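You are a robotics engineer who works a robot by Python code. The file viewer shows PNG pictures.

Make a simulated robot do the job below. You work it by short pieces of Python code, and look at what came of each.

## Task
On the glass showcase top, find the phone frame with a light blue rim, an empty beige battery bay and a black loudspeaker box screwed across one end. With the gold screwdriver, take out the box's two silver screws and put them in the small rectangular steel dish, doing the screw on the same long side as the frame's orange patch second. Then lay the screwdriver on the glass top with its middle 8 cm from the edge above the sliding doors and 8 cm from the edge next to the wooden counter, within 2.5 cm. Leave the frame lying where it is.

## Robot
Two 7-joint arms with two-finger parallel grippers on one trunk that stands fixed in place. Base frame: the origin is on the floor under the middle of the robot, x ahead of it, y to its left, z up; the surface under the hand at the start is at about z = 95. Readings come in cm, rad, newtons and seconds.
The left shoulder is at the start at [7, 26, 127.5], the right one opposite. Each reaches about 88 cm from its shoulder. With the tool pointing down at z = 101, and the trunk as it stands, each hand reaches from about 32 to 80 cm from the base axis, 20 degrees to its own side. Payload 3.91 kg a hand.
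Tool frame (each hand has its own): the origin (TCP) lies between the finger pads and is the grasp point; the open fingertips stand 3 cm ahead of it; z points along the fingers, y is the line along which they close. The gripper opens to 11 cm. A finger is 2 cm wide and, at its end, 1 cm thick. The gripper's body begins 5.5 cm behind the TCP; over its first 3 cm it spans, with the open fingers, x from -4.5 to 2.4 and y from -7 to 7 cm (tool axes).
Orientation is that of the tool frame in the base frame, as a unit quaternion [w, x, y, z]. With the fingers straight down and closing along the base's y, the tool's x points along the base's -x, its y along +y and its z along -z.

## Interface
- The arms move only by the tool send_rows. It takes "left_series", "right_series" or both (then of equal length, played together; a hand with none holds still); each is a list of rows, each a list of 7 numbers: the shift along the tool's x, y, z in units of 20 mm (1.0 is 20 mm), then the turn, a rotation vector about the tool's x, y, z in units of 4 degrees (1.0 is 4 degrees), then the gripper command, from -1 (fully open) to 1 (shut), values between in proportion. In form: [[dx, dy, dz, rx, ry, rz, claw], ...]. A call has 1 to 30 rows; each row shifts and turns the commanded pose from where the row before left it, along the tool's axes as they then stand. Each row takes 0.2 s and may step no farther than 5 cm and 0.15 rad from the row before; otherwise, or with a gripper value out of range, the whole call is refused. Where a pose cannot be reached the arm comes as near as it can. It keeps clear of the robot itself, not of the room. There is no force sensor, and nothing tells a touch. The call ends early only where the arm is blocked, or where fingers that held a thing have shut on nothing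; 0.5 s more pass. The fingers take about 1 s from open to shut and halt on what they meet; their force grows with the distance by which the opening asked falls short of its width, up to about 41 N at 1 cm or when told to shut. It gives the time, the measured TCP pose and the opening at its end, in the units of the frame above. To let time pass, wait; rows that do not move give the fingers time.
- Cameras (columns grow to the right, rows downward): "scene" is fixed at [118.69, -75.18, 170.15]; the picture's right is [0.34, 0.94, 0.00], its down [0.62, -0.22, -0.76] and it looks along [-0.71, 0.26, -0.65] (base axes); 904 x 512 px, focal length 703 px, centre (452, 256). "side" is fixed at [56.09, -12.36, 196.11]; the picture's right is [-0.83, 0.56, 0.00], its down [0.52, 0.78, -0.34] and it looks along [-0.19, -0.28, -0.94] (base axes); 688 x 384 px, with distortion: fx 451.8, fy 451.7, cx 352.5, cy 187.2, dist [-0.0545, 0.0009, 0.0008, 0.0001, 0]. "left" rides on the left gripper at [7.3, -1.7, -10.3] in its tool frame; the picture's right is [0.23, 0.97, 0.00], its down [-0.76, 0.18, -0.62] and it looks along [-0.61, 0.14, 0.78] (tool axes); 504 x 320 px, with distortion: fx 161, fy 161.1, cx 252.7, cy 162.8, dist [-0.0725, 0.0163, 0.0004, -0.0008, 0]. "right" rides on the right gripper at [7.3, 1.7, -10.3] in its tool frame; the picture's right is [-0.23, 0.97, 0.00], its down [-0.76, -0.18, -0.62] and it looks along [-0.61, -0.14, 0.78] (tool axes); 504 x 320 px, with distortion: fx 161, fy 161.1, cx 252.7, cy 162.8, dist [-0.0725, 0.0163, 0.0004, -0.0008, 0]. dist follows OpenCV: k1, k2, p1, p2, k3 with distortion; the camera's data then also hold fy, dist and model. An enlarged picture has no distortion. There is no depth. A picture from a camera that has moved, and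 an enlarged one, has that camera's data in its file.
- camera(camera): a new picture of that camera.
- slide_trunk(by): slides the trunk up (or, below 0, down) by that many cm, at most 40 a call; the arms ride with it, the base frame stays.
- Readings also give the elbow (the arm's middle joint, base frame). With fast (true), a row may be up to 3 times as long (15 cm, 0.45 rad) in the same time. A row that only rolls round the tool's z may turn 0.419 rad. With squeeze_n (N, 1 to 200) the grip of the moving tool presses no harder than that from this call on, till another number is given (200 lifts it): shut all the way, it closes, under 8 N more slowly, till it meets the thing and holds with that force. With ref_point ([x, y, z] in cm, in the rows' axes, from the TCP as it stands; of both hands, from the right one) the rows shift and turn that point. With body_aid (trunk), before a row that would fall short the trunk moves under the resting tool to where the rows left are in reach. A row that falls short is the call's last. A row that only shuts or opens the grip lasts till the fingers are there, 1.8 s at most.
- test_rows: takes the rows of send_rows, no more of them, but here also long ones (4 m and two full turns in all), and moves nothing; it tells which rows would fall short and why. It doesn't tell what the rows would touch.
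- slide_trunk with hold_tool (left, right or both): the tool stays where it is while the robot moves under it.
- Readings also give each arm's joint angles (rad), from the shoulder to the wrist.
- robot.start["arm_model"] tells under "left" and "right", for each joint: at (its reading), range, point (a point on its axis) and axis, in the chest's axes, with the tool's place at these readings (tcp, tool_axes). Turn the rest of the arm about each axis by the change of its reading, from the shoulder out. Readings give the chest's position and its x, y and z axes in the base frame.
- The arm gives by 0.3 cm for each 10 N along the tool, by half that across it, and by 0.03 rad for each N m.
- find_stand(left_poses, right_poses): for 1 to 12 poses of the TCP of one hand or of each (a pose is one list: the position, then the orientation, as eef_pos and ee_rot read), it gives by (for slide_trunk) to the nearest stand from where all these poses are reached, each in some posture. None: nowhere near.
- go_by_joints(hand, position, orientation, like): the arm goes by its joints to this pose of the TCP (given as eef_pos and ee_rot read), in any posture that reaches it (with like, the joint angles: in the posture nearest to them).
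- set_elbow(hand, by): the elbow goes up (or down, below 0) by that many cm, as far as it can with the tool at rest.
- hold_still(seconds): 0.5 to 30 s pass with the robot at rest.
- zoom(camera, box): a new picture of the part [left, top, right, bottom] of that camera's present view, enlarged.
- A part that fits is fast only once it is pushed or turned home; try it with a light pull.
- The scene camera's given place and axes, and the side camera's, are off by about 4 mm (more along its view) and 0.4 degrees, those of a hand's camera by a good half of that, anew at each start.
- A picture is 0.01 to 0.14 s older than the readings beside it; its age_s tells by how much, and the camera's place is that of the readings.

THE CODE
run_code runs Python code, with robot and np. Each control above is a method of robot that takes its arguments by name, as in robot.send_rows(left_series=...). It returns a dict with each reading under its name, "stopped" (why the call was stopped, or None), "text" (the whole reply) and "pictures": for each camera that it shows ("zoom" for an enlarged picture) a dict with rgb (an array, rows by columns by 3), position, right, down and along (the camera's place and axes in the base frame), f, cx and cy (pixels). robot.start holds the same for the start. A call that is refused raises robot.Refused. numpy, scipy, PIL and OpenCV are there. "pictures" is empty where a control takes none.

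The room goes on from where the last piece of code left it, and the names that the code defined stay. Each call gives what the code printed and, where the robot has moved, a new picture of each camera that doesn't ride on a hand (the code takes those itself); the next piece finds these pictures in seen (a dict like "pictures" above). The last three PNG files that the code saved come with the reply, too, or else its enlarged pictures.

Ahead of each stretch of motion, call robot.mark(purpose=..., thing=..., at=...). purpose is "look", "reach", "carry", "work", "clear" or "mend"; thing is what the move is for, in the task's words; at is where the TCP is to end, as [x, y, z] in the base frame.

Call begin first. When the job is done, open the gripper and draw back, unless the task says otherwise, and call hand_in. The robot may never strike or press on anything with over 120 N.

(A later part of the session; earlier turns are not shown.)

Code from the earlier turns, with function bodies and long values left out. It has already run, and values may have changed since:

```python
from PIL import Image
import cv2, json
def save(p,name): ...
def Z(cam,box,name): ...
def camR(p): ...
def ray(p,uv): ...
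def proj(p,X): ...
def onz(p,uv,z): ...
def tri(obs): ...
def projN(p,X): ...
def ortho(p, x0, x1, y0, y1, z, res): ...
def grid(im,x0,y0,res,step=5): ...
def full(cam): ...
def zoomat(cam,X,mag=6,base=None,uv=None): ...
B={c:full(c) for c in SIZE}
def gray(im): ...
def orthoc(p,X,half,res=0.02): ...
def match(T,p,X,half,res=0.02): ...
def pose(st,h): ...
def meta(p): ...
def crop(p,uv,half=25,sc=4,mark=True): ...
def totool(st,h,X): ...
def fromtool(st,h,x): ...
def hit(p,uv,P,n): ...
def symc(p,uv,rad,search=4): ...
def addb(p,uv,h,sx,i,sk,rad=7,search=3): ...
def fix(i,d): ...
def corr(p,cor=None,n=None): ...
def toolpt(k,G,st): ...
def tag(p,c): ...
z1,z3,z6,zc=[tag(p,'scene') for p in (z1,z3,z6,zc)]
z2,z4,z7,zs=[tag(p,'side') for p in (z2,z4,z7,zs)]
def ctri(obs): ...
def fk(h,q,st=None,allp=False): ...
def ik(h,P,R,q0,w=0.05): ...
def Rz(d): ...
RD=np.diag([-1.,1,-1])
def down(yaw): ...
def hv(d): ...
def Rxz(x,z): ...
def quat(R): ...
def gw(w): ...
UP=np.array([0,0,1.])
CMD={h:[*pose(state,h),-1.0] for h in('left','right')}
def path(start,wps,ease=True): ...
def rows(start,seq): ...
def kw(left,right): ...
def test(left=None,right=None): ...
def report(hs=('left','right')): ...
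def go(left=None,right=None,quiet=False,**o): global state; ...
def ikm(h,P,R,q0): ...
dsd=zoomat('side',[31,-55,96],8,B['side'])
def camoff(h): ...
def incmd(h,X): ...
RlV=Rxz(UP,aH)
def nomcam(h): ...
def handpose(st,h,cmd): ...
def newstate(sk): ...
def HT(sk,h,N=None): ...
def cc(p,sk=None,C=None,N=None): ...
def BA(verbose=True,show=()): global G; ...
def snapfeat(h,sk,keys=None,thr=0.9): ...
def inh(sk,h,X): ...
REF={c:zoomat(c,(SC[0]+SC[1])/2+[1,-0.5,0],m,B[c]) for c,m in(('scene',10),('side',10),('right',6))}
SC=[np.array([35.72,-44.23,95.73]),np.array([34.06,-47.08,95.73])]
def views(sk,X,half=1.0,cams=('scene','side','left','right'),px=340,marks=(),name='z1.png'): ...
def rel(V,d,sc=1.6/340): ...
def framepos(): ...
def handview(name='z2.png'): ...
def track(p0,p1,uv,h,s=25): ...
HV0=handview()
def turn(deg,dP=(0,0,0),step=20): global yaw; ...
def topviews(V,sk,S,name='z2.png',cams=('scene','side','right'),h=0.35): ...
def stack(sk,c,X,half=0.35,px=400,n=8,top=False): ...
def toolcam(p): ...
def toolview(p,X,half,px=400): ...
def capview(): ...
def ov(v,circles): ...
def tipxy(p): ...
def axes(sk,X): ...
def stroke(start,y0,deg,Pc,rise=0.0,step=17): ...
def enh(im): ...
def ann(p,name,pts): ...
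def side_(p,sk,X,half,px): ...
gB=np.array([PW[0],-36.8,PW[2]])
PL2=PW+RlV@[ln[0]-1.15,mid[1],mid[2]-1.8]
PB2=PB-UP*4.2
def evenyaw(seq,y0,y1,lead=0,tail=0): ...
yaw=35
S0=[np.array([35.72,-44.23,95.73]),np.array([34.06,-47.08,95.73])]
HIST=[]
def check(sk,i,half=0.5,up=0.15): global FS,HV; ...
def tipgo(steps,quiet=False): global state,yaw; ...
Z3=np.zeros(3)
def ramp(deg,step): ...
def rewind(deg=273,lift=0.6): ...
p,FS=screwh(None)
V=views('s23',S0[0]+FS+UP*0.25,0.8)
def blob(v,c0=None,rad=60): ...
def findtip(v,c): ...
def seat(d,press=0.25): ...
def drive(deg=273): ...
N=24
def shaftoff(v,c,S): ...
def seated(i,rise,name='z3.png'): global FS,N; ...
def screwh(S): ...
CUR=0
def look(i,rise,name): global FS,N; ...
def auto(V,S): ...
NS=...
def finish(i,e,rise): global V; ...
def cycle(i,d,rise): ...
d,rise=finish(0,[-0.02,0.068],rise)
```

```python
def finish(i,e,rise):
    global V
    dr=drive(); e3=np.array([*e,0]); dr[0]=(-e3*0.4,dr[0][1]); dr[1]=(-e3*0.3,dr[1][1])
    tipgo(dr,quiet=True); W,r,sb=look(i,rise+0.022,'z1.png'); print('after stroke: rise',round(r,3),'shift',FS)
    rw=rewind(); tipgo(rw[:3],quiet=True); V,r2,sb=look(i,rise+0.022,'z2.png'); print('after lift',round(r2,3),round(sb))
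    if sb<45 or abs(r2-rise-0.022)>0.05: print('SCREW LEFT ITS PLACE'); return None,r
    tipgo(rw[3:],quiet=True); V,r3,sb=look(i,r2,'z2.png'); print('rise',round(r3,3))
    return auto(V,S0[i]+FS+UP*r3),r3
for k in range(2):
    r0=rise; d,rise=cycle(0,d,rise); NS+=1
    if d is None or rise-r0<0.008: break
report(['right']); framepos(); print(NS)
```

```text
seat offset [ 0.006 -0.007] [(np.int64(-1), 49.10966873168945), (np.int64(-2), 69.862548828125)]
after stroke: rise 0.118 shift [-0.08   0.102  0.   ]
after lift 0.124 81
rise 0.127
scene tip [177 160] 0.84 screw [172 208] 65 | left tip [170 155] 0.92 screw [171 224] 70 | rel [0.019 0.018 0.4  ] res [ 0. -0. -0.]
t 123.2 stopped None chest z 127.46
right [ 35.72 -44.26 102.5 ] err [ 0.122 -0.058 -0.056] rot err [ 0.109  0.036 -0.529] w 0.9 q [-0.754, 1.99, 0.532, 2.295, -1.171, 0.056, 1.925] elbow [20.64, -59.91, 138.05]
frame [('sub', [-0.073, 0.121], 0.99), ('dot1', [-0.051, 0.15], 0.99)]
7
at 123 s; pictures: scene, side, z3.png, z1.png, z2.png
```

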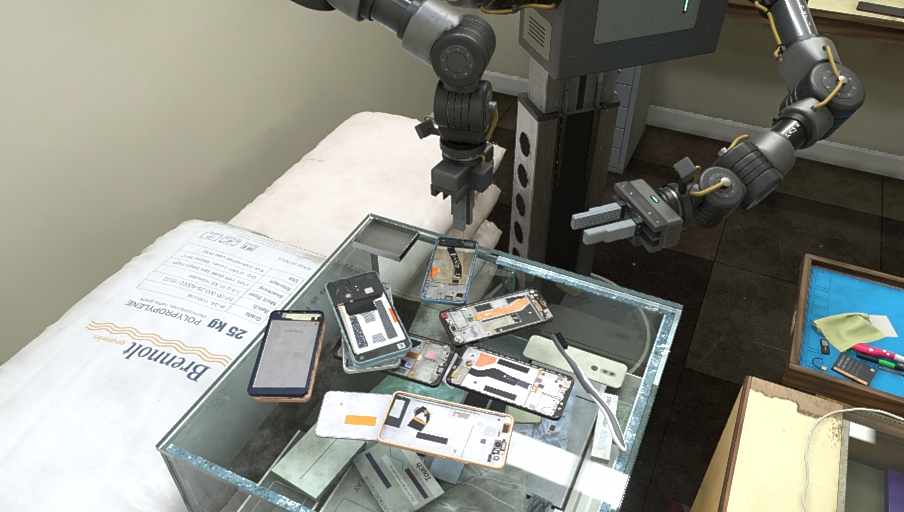

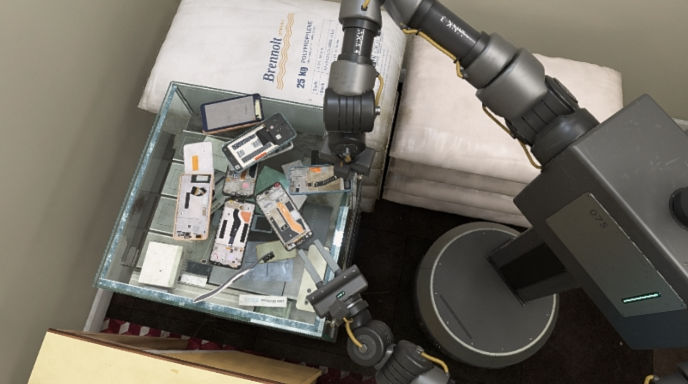

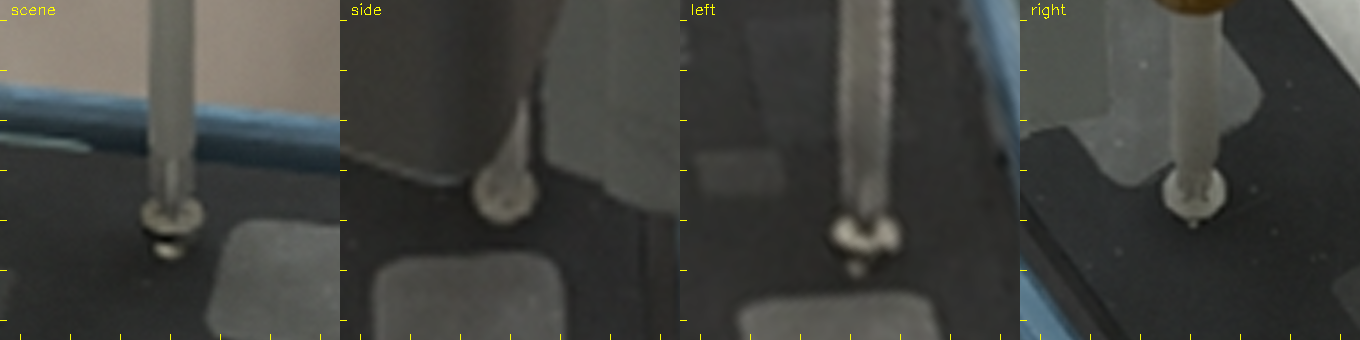

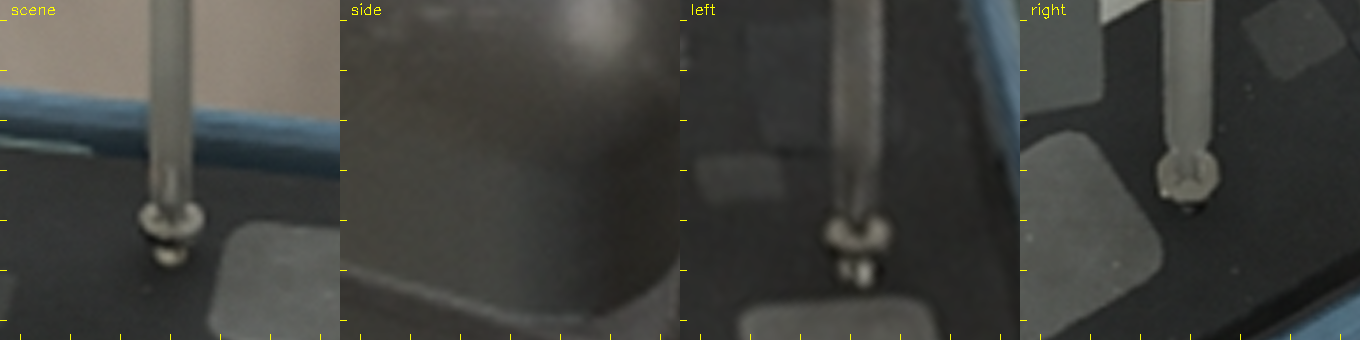

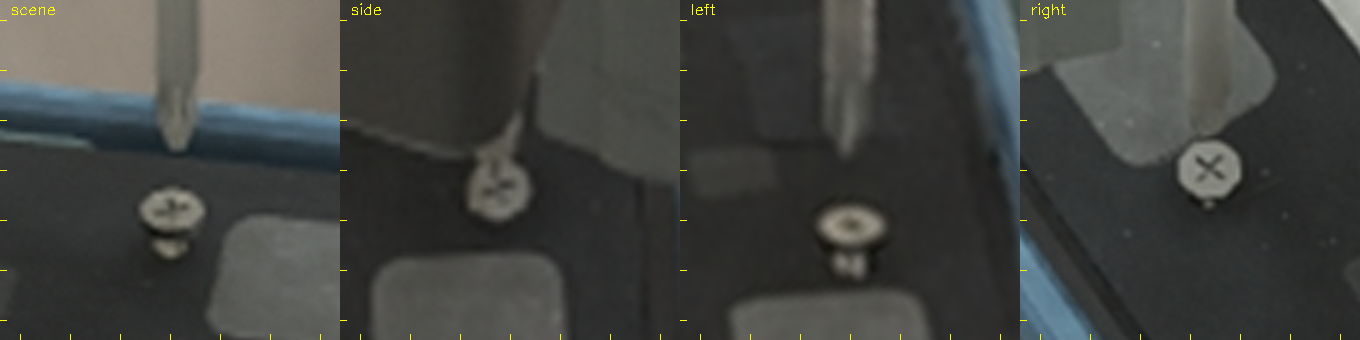

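```python
sk='s%d'%N; S=S0[0]+FS
Image.fromarray(np.hstack([stack(sk,c,S+UP*0.1,0.4,340,12) for c in ('scene','side','left','right')])).save('z1.png')
S2_=S0[1]+FS
Image.fromarray(np.hstack([stack(sk,c,S2_+UP*0.1,0.4,340,12) for c in ('scene','side','left','right')])).save('z2.png')
```

```text
at 123 s; pictures: z1.png, z2.png
```

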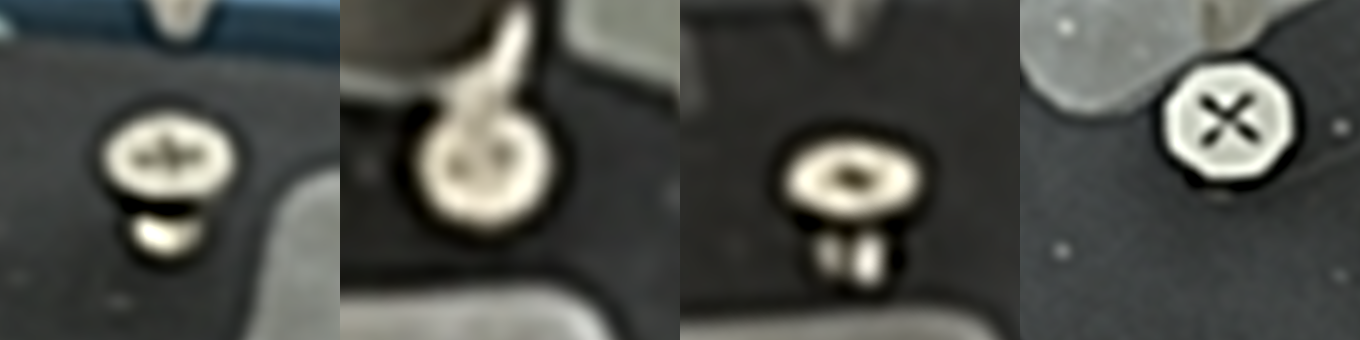

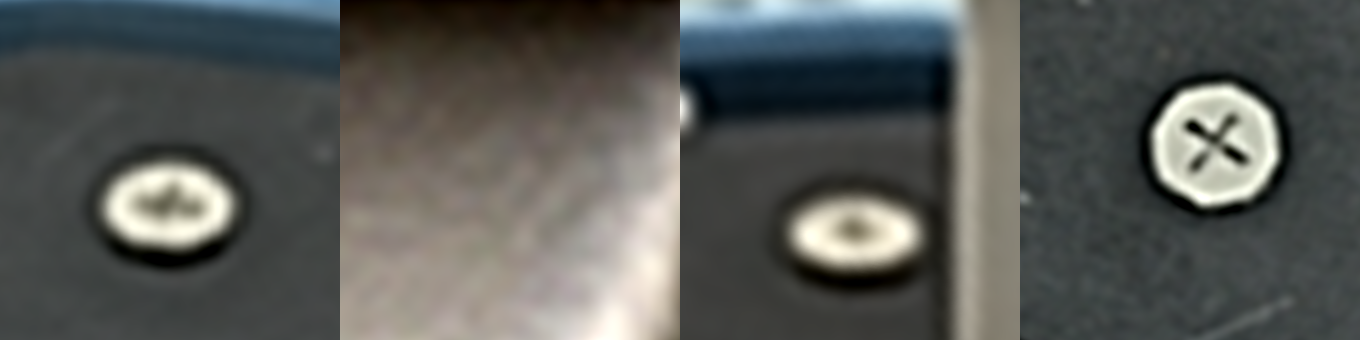

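```python
def finerise(i,guess):
    sk='s%d'%N; S=S0[i]+FS; im=stack(sk,'scene',S+UP*guess,0.8,340,10)
    v=dict(rgb=im,along=axes(sk,S)['scene']['down'][[0,1,2]]*0+[0,0,0.643]); b_,sb=blob(v,(170,170),22)
    return guess+(170-b_[1])*1.6/340/0.766
def finish(i,e,rise):
    global V
    dr=drive(); e3=np.array([*e,0]); dr[0]=(-e3*0.4,dr[0][1]); dr[1]=(-e3*0.3,dr[1][1]); rise+=0.0225
    tipgo(dr,quiet=True); W,r,sb=look(i,rise,'z1.png'); print('after stroke: shift',FS)
    rw=rewind(); tipgo(rw[:3],quiet=True); V,r2,sb=look(i,rise,'z2.png'); print('after lift',round(r2,3),round(sb))
    if sb<45 or abs(r2-rise)>0.06: print('SCREW LEFT ITS PLACE'); return None,rise
    tipgo(rw[3:],quiet=True); V,r3,sb=look(i,rise,'z2.png'); r3=finerise(i,rise); print('rise',round(r3,3))
    return auto(V,S0[i]+FS+UP*r3),r3
rise=finerise(0,0.15); print(rise)
for k in range(2):
    r0=rise; d,rise=cycle(0,d,rise); NS+=1
    if d is None or rise-r0<0.008: break
report(['right']); framepos(); print(NS)
```

```text
0.15
seat offset [-0.002 -0.034] [(np.int64(-7), 45.70933532714844), (np.int64(-4), 49.23493194580078)]
after stroke: shift [-0.103  0.118  0.   ]
after lift 0.126 77
rise 0.154
scene tip [173 167] 0.83 screw [171 216] 67 | left tip [166 164] 0.94 screw [170 236] 73 | rel [0.024 0.001 0.409] res [ 0. -0. -0.]
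t 132.4 stopped None chest z 127.6
right [ 35.7  -44.16 102.32] err [ 0.117  0.033 -0.217] rot err [ 0.     0.    -0.275] w 0.9 q [-0.764, 1.991, 0.538, 2.293, -1.173, 0.051, 1.925] elbow [20.55, -59.91, 138.18]
frame [('sub', [-0.098, 0.14], 0.99), ('dot1', [-0.075, 0.173], 1.0)]
8
at 132 s; pictures: scene, side, z3.png, z1.png, z2.png
```

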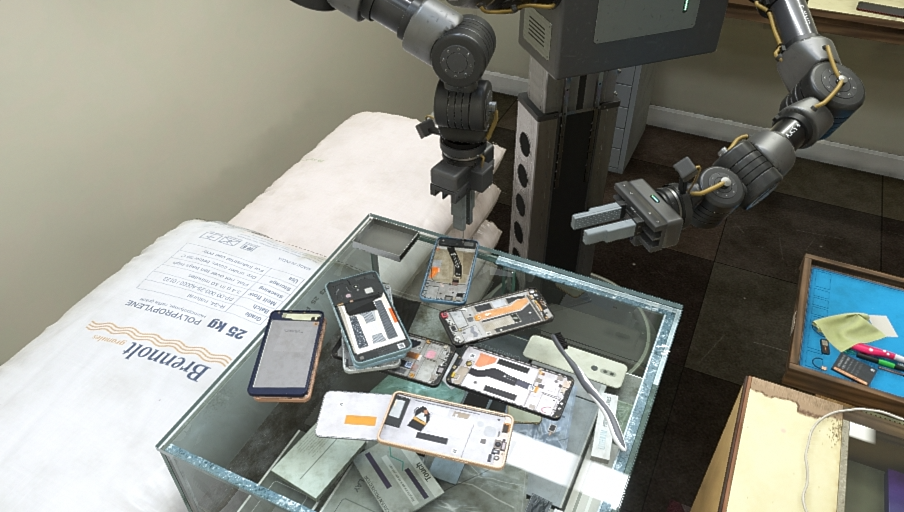

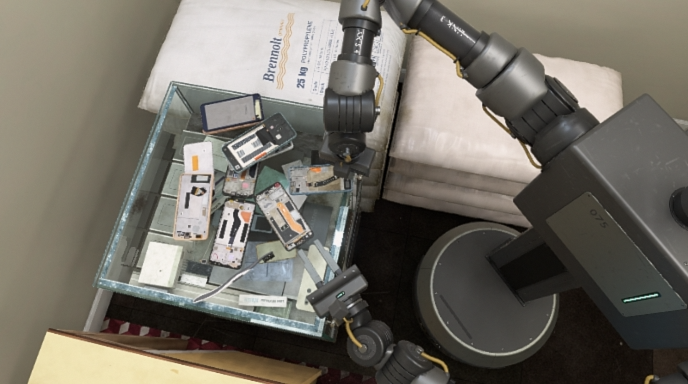

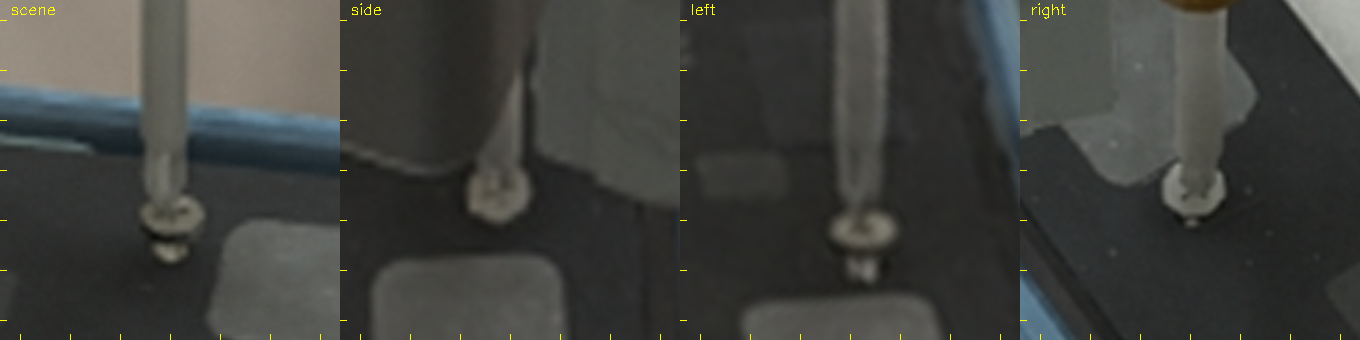

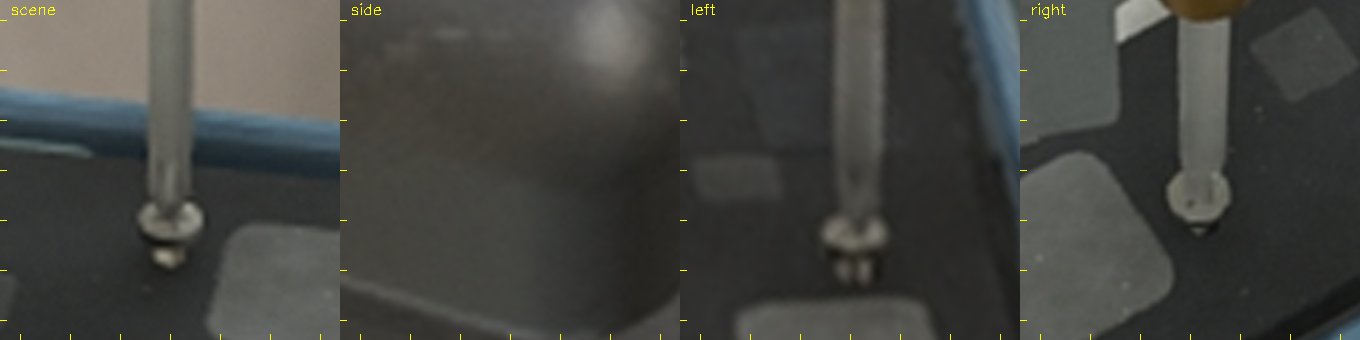

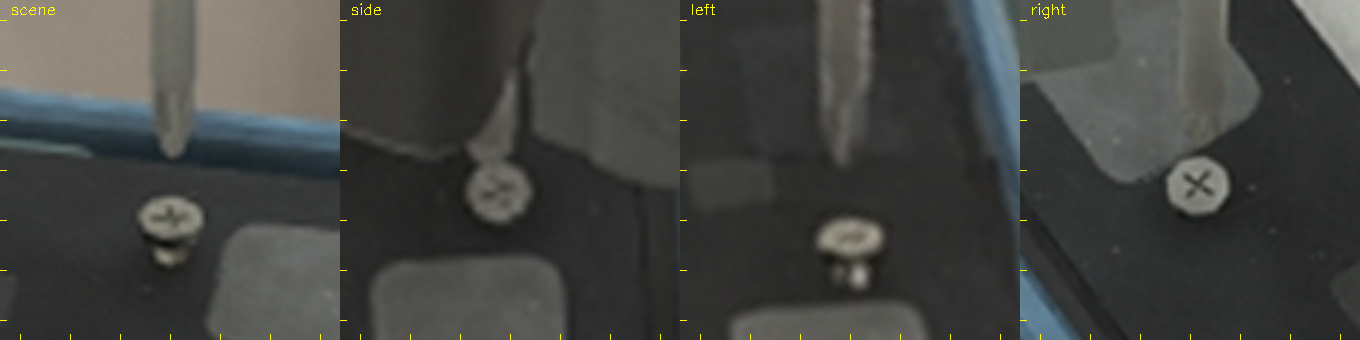

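```python
tipgo(seat(d*[0.85,0.85,1],0.2),quiet=True); e=seated(0,0.15)
if np.linalg.norm(e)<0.075:
    e3=np.array([*e,0])
    tipgo([(-e3*0.4,4),(-e3*0.3,8),(Z3,14),(Z3,14),(Z3,14),(Z3,10)]+[(UP*z,8) for z in (.03,.04,.04,.04,.05,.05,.06,.08,.1,.12)]+[(UP*0.1,4)])
    V,r2,sb=look(0,0.3,'z2.png')
```

```text
seat offset [0.059 0.063] [(np.int64(17), 48.68682098388672), (np.int64(-2), 65.94638061523438)]
at 133 s; pictures: scene, side, z3.png
```

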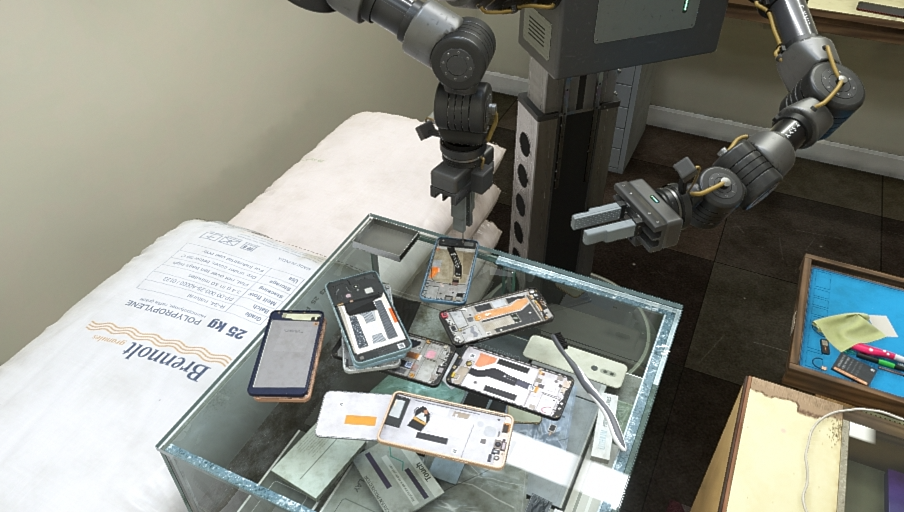

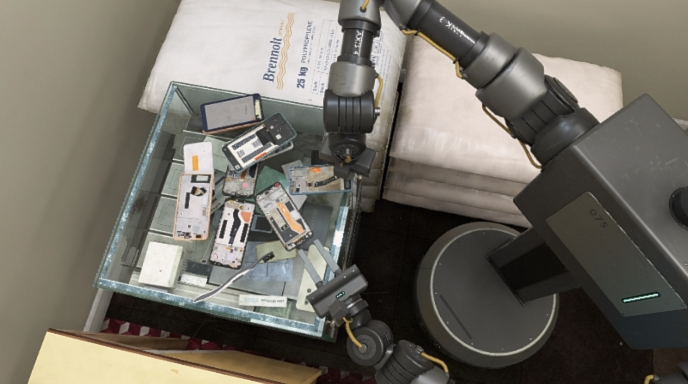

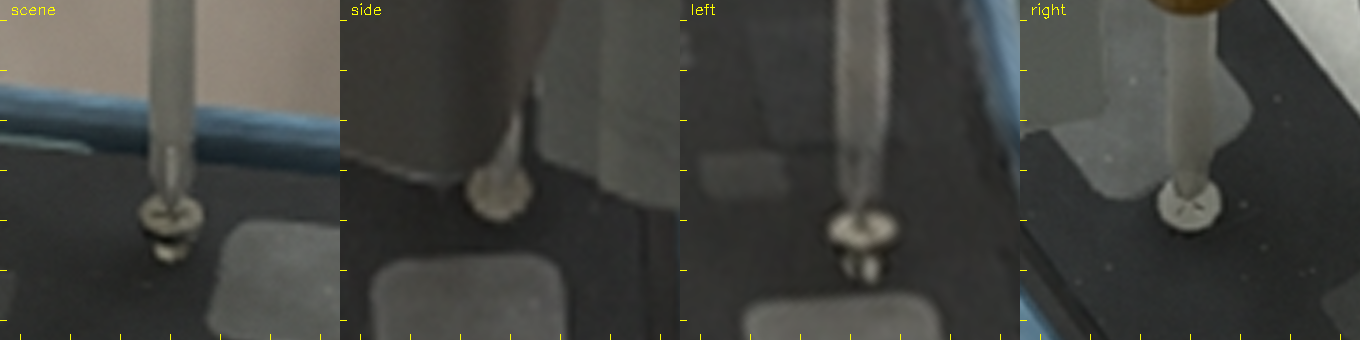

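```python
report(['right'])
tipgo([(-UP*0.12,0),(-UP*0.1,2)]); N+=1; HIST.clear(); check('s%d'%N,0,0.45,0.2)
SVa=zoomat('scene',SC[0]+UP*2,7,B['scene'])
tipgo([(Z3,4),(Z3,8)]+ramp(123,15)); N+=1; check('s%d'%N,0,0.45,0.2)
```

```text
t 133.3 stopped None chest z 127.6
right [ 35.53 -44.13 102.03] err [-0.032  0.064  0.103] rot err [-0.109 -0.036 -0.275] w 0.9 q [-0.777, 1.991, 0.534, 2.292, -1.164, 0.038, 1.92] elbow [20.68, -59.96, 137.8]
t 134.0 stopped None chest z 127.6
right [ 35.55 -44.09 101.96] err [-0.013  0.105  0.253] rot err [-0.286 -0.223 -0.717] w 0.9 q [-0.782, 2.0, 0.534, 2.292, -1.159, 0.031, 1.899] elbow [21.16, -59.97, 137.86]
tip cmd [ 35.573 -44.167  95.577]
frame [('sub', [-0.094, 0.15], 0.98), ('dot1', [-0.073, 0.18], 1.0)]
box shift [-0.098  0.127  0.   ] yaw 38.99999999999994
t 136.8 stopped None chest z 127.56
right [ 35.74 -44.04 101.96] err [0.141 0.115 0.253] rot err [-0.229  0.012 -0.423] w 0.9 q [-0.768, 2.011, 0.513, 2.29, -1.143, 0.04, -0.464] elbow [21.24, -59.49, 138.45]
tip cmd [ 35.573 -44.167  95.577]
frame [('sub', [-0.087, 0.165], 0.99), ('dot1', [-0.068, 0.192], 0.99)]
box shift [-0.092  0.146  0.   ] yaw 173.99999999999994
at 137 s; pictures: scene, side, z1.png
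```

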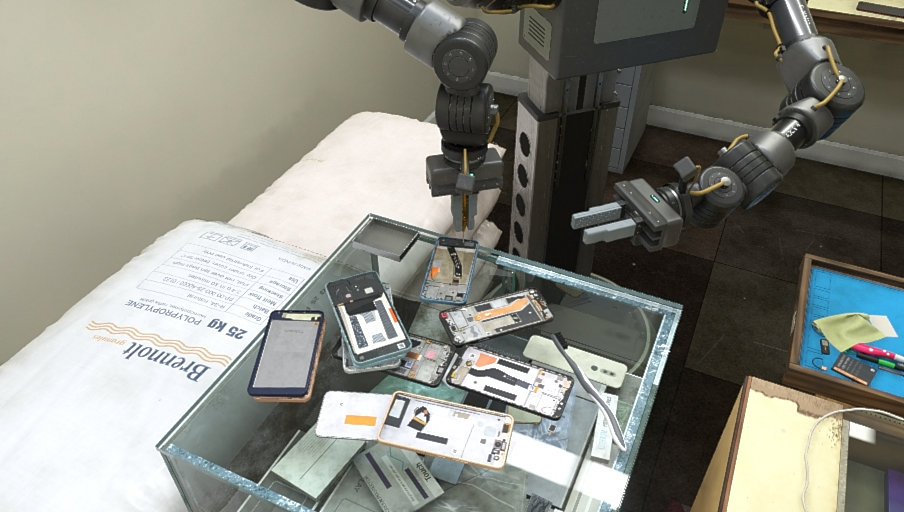

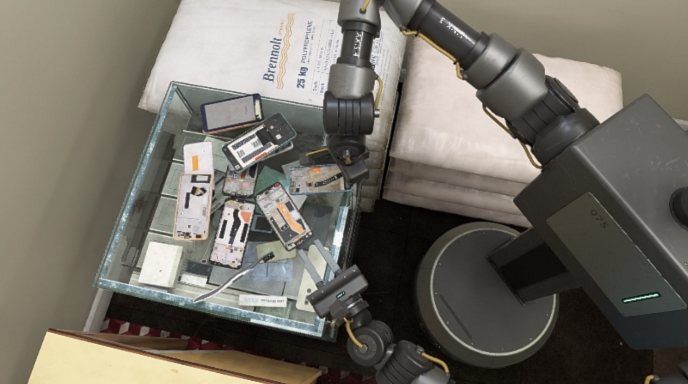

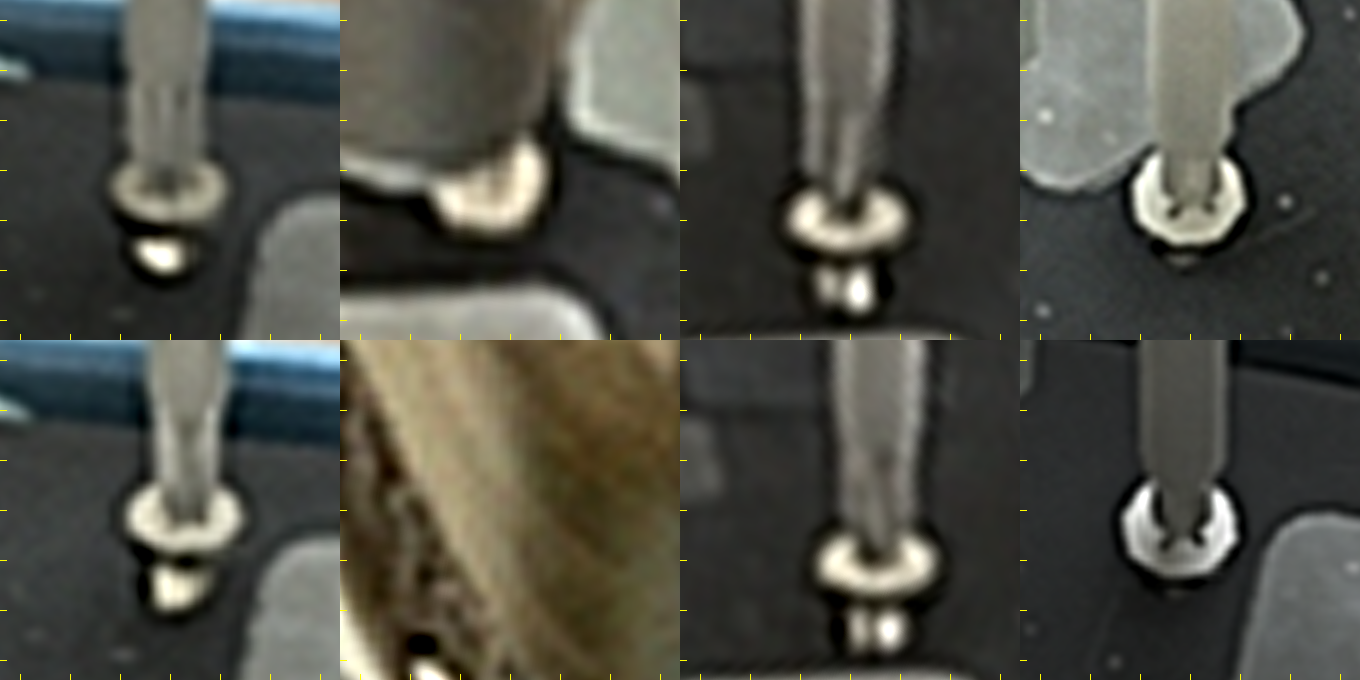

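```python
tipgo([(UP*z,a) for z,a in ((.06,4),(.08,6),(.08,6),(.06,6),(.05,6),(.05,5),(.05,4),(.06,3),(.08,2),(.1,1),(.12,0),(.1,0))])
V,r2,sb=look(0,0.3,'z2.png')
```

```text
t 139.4 stopped None chest z 127.54
right [ 35.69 -44.02 102.49] err [ 0.106  0.12  -0.107] rot err [-0.073  0.217 -0.275] w 0.9 q [-0.745, 2.009, 0.513, 2.293, -1.155, 0.059, -1.213] elbow [20.52, -59.84, 138.47]
tip cmd [ 35.573 -44.167  96.467]
at 139 s; pictures: scene, side, z2.png
```

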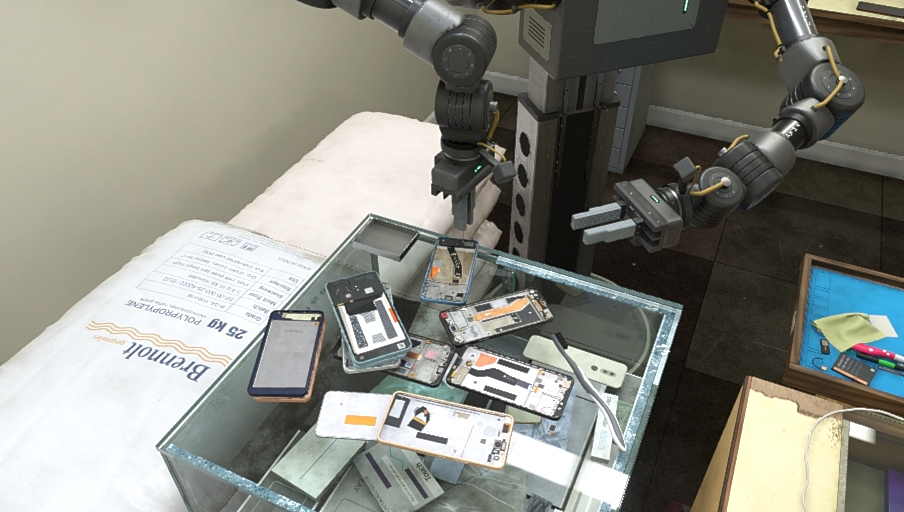

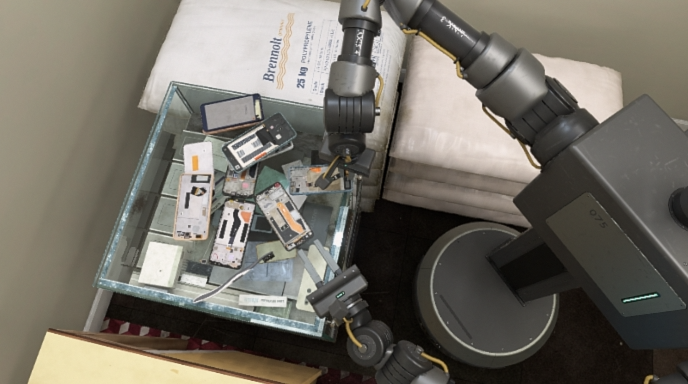

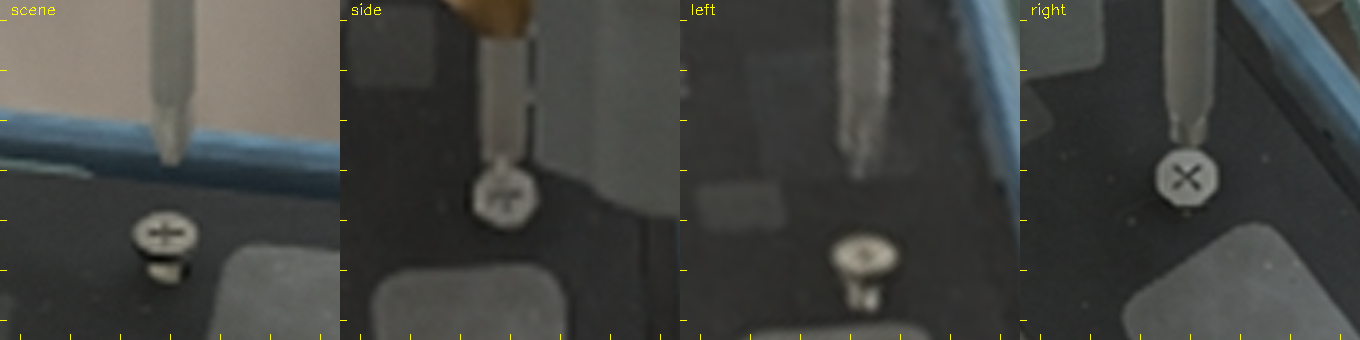

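```python
sk='s%d'%N; S=S0[0]+FS; print(finerise(0,0.16))
Image.fromarray(np.vstack([np.hstack([stack(sk,c,X+UP*0.1,0.4,340,12) for c in ('scene','side','left','right')]) for X in (S,S0[1]+FS)])).save('z1.png')
M=(S0[0]+S0[1])/2+FS
V=views(sk,M+[-0.3,-0.5,0],3.0,cams=('scene','left'),px=700,name='z2.png'); VA=V
VB=views(sk,M+[-0.3,-0.5,0],3.0,cams=('side','right'),px=700,name='z3.png')
```

```text
0.1784303486407618
at 139 s; pictures: z1.png, z2.png, z3.png
```

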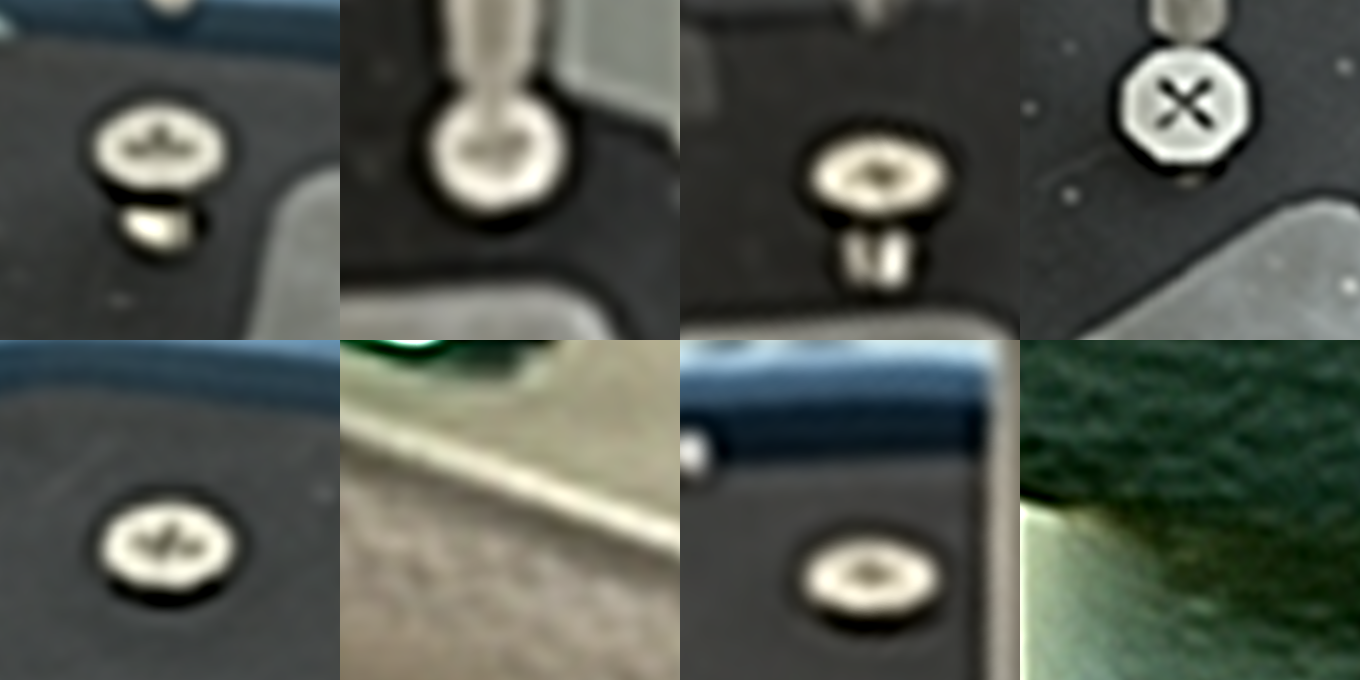

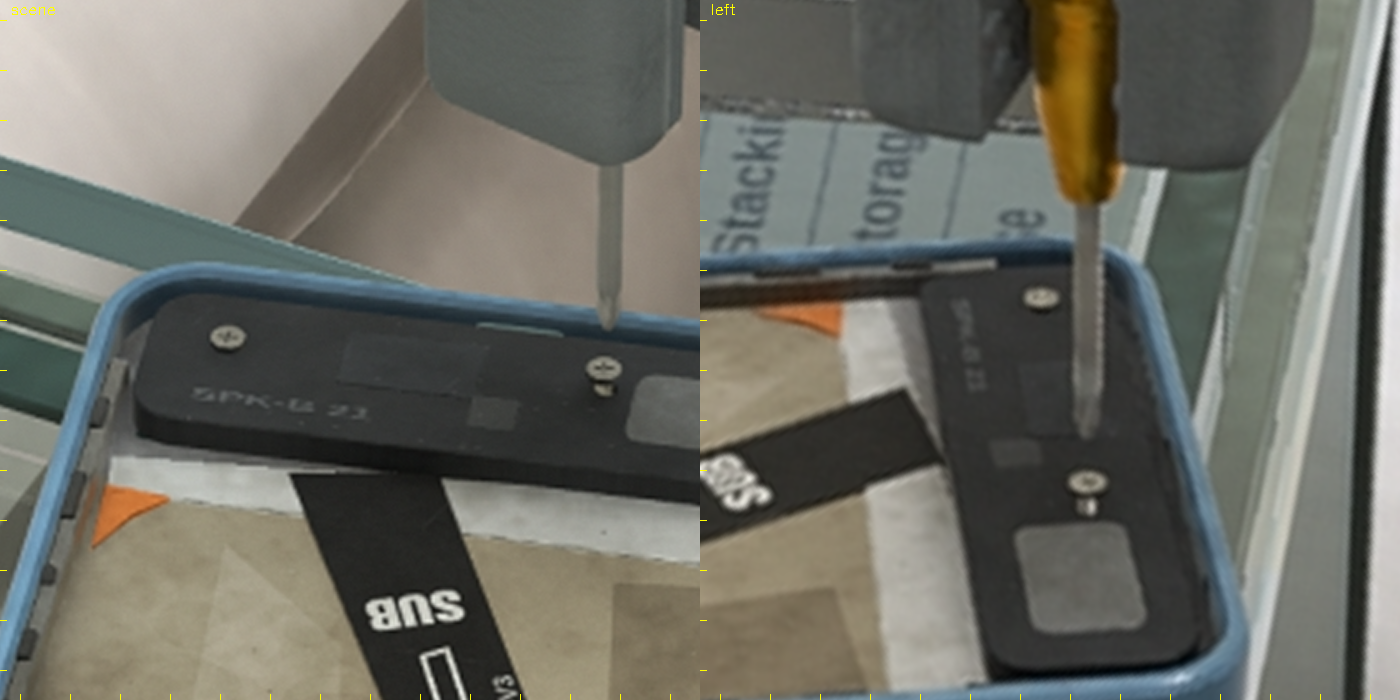

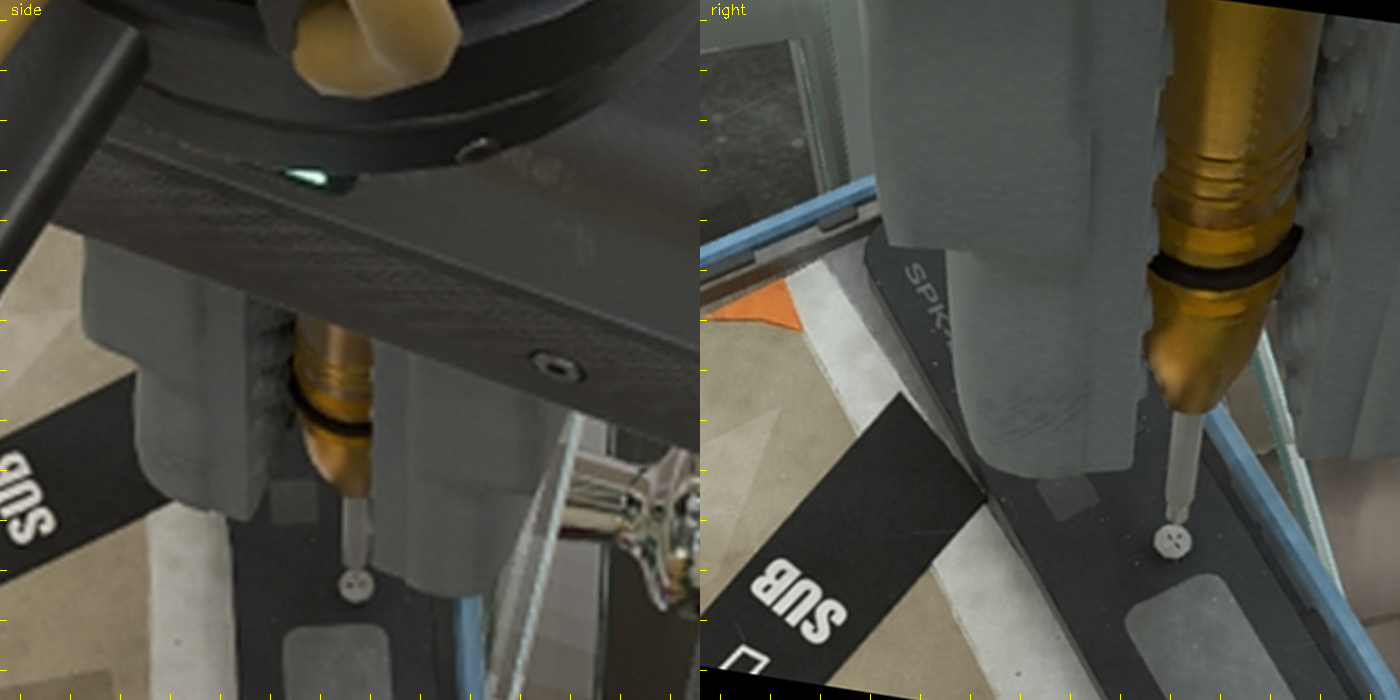

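```python
def plane(v,p0,p1):
    o,d0=ray(v,p0); _,d1=ray(v,p1); n=np.cross(d0,d1); return n/np.linalg.norm(n),o
eL=hv(-30); eW=hv(60)   # frame's long axis (inward) and short axis
# remove each view's small offset with the grey square on the box
sq={'scene':(VA['scene'],(493,413)),'left':(VA['left'],(317,453)),'side':(VB['side'],(294,502)),'right':(VB['right'],(368,490))}
print('sq',tri(list(sq.values())))
hd_=tri([(VA['scene'],(603.5,369.5)),(VA['left'],(387,483)),(VB['side'],(356,586)),(VB['right'],(472.5,541))]); print('head',hd_)
print('S2',tri([(VA['scene'],(227,337.5)),(VA['left'],(341,298))]))
def cross_sec(pl,P,n):
    A=np.array([p[0] for p in pl]+[n]); b=np.array([p[0]@p[1] for p in pl]+[n@P]); X=np.linalg.lstsq(A,b,rcond=None)[0]; return X,A@X-b
pl=[plane(VA['scene'],(300,272),(560,300)),plane(VB['right'],(524,412),(692,645)),plane(VB['side'],(469,610),(472,690)),plane(VA['left'],(463,330),(529,570))]
for nm,X0 in(('S1',S0[0]+FS),('S2',S0[1]+FS)):
    X,r_=cross_sec(pl,X0,eW); print(nm,'end rim',X,(X-X0)@eL,r_)
pl=[plane(VA['scene'],(75,380),(10,560)),plane(VA['left'],(100,253),(300,245)),plane(VB['right'],(10,254),(165,186))]
X0=S0[1]+FS; X,r_=cross_sec(pl,X0,eL); print('side rim',X,(X-X0)@eW,r_)
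p=zoomat('scene',[31,-55,95.5],8,B['scene']); save(p,'z1.png'); DS=p
Image.fromarray(grid(ortho(cc(dsd),23,39,-63,-47,96.25,0.025),23,-63,0.025,2)).save('z2.png')
Image.fromarray(grid(ortho(cc(p),23,39,-63,-47,96.25,0.025),23,-63,0.025,2)).save('z3.png')
```

```text
sq (array([ 35.542, -45.134,  95.591]), [0.038, 0.064, 0.074, 0.097])
head (array([ 35.551, -44.132,  95.808]), [0.034, 0.055, 0.071, 0.091])
S2 (array([ 33.906, -46.936,  95.635]), [0.017, 0.017])
S1 end rim [ 34.749 -43.604  95.806] -1.0050082480990525 [-0.042  0.099 -0.075  0.009 -0.007]
S2 end rim [ 33.142 -46.471  95.714] -0.950819244164185 [ 0.009 -0.066 -0.001  0.059  0.004]
side rim [ 33.335 -48.044  95.494] -1.2604775396877328 [ 0.044 -0.025  0.065  0.003]
at 139 s; pictures: z1.png, z2.png, z3.png
```

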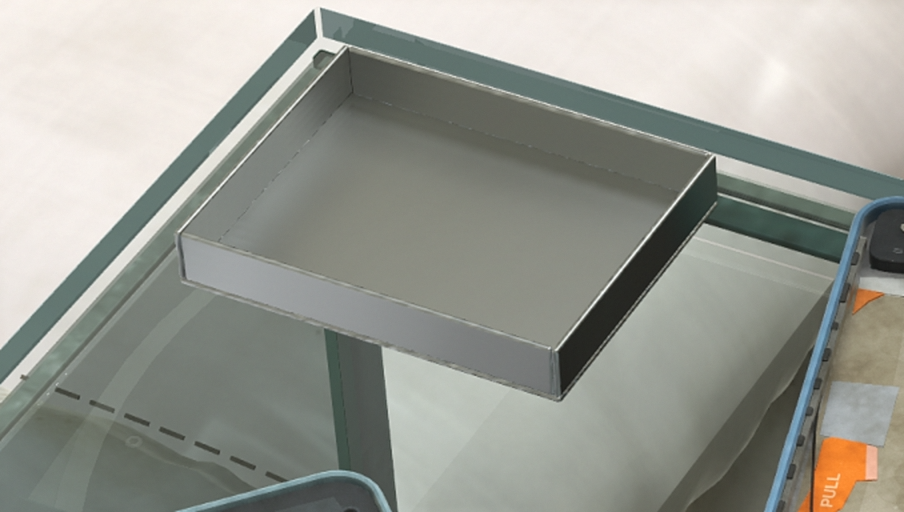

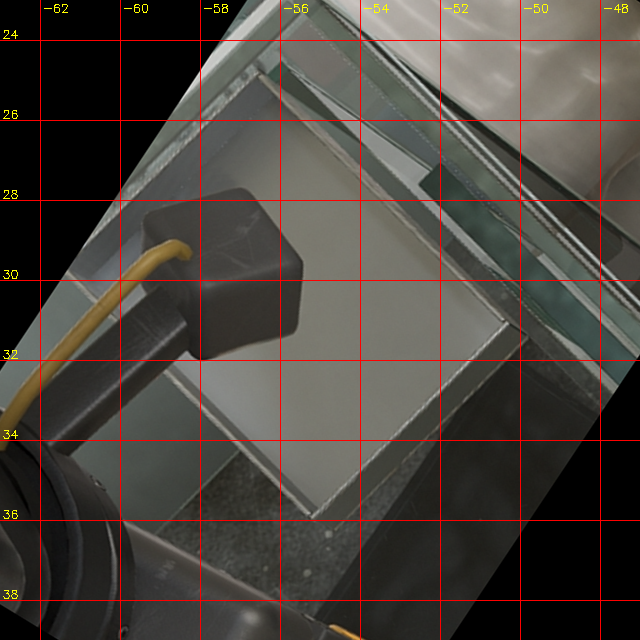

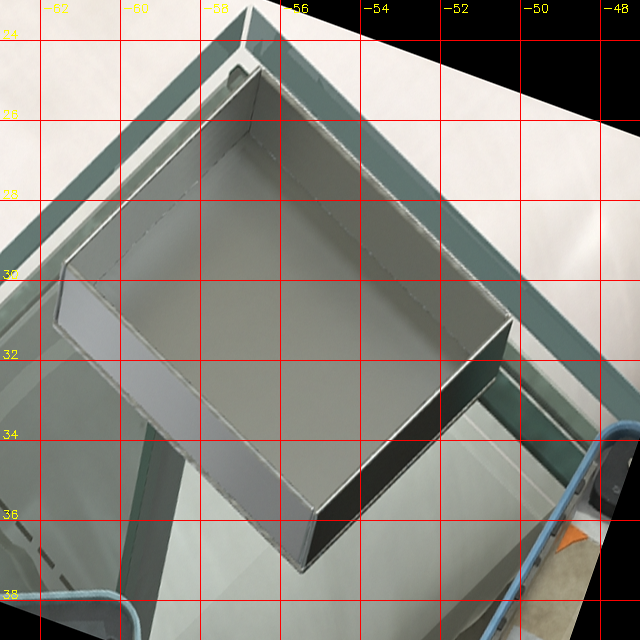

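```python
def orthoF(p,C,half,res,z):
    a=np.arange(-half[0],half[0],res); b=np.arange(-half[1],half[1],res); A,Bm=np.meshgrid(a,b)
    X=np.array([C[0],C[1],z])+A[...,None]*eW+Bm[...,None]*eL; uv=projN(p,X).astype(np.float32)
    im=cv2.remap(np.asarray(p['rgb']).astype(np.uint8),uv[...,0],uv[...,1],cv2.INTER_CUBIC)
    for k in np.arange(-4,4.1,0.5):
        u=int(round((k+half[0])/res)); v=int(round((k+half[1])/res))
        for j in np.arange(-4,4.1,0.5): cv2.circle(im,(u,int(round((j+half[1])/res))),1,(255,0,0),-1)
    return im
Image.fromarray(np.hstack([orthoF(q,S0[1],(1.75,1.75),0.007,95.67) for q in (cc(z3),cc(z4),cc(HV0,'s6'))])).save('z1.png')
```

```text
at 139 s; pictures: z1.png
```

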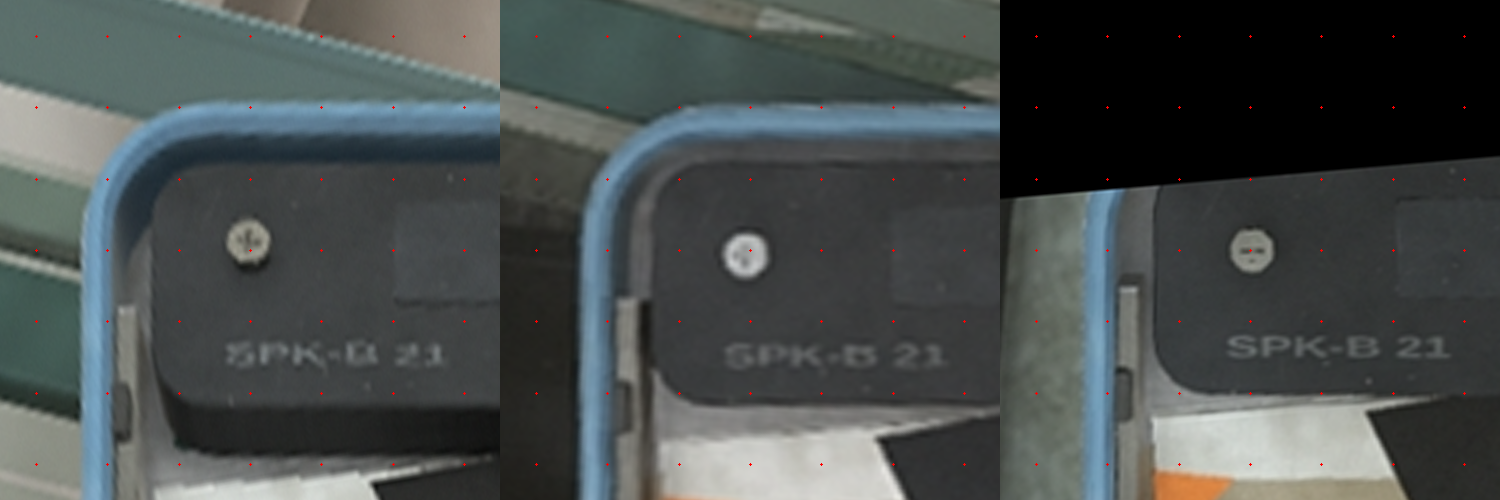

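```python
def to_left():
    global yaw
    P=CMD['right'][0]; n=max(15,int(np.ceil(abs(yaw-180)/8.2))+3)
    sr=path(CMD['right'],[(P+UP*1.0,RD,1.0,2),(PB2+[0.03,0,0.08],RD,1.0,n)]); sr=evenyaw(sr,yaw,180,lead=1)
    sl=[tuple(CMD['left'])]*(len(sr)-2)+path(CMD['left'],[(PL2,RlV,gw(1.9),6)])
    test(left=sl,right=sr)
    robot.mark(purpose='carry',thing='gold screwdriver to the left hand',at=PB2.tolist())
    go(left=sl,right=sr); yaw=180
to_left(); N+=1; sk='s%d'%N; newstate(sk)
V=views(sk,gB+UP*1.2,2.5,cams=('scene','left','right'),px=440)
```

```text
left_series 21 max step 1.2028421343277373 0.0
right_series 21 max step 2.0151855647064423 0.04612655880270736
every row is in reach
t 143.9 stopped None chest z 127.56
left [ 52.56 -35.06 107.86] err [-0.052 -0.126 -0.083] rot err [-0.057  0.057 -0.286] w 1.97 q [1.157, -0.309, -1.55, 0.876, -0.021, 0.389, -1.998] elbow [39.19, 11.68, 113.54]
right [ 52.63 -36.88 112.86] err [ 0.086 -0.08  -0.199] rot err [-0.115  0.115  0.   ] w 0.9 q [-0.855, 2.47, 0.742, 1.759, -1.143, 0.469, -0.613] elbow [31.89, -47.77, 146.08]
at 144 s; pictures: scene, side, z1.png
```

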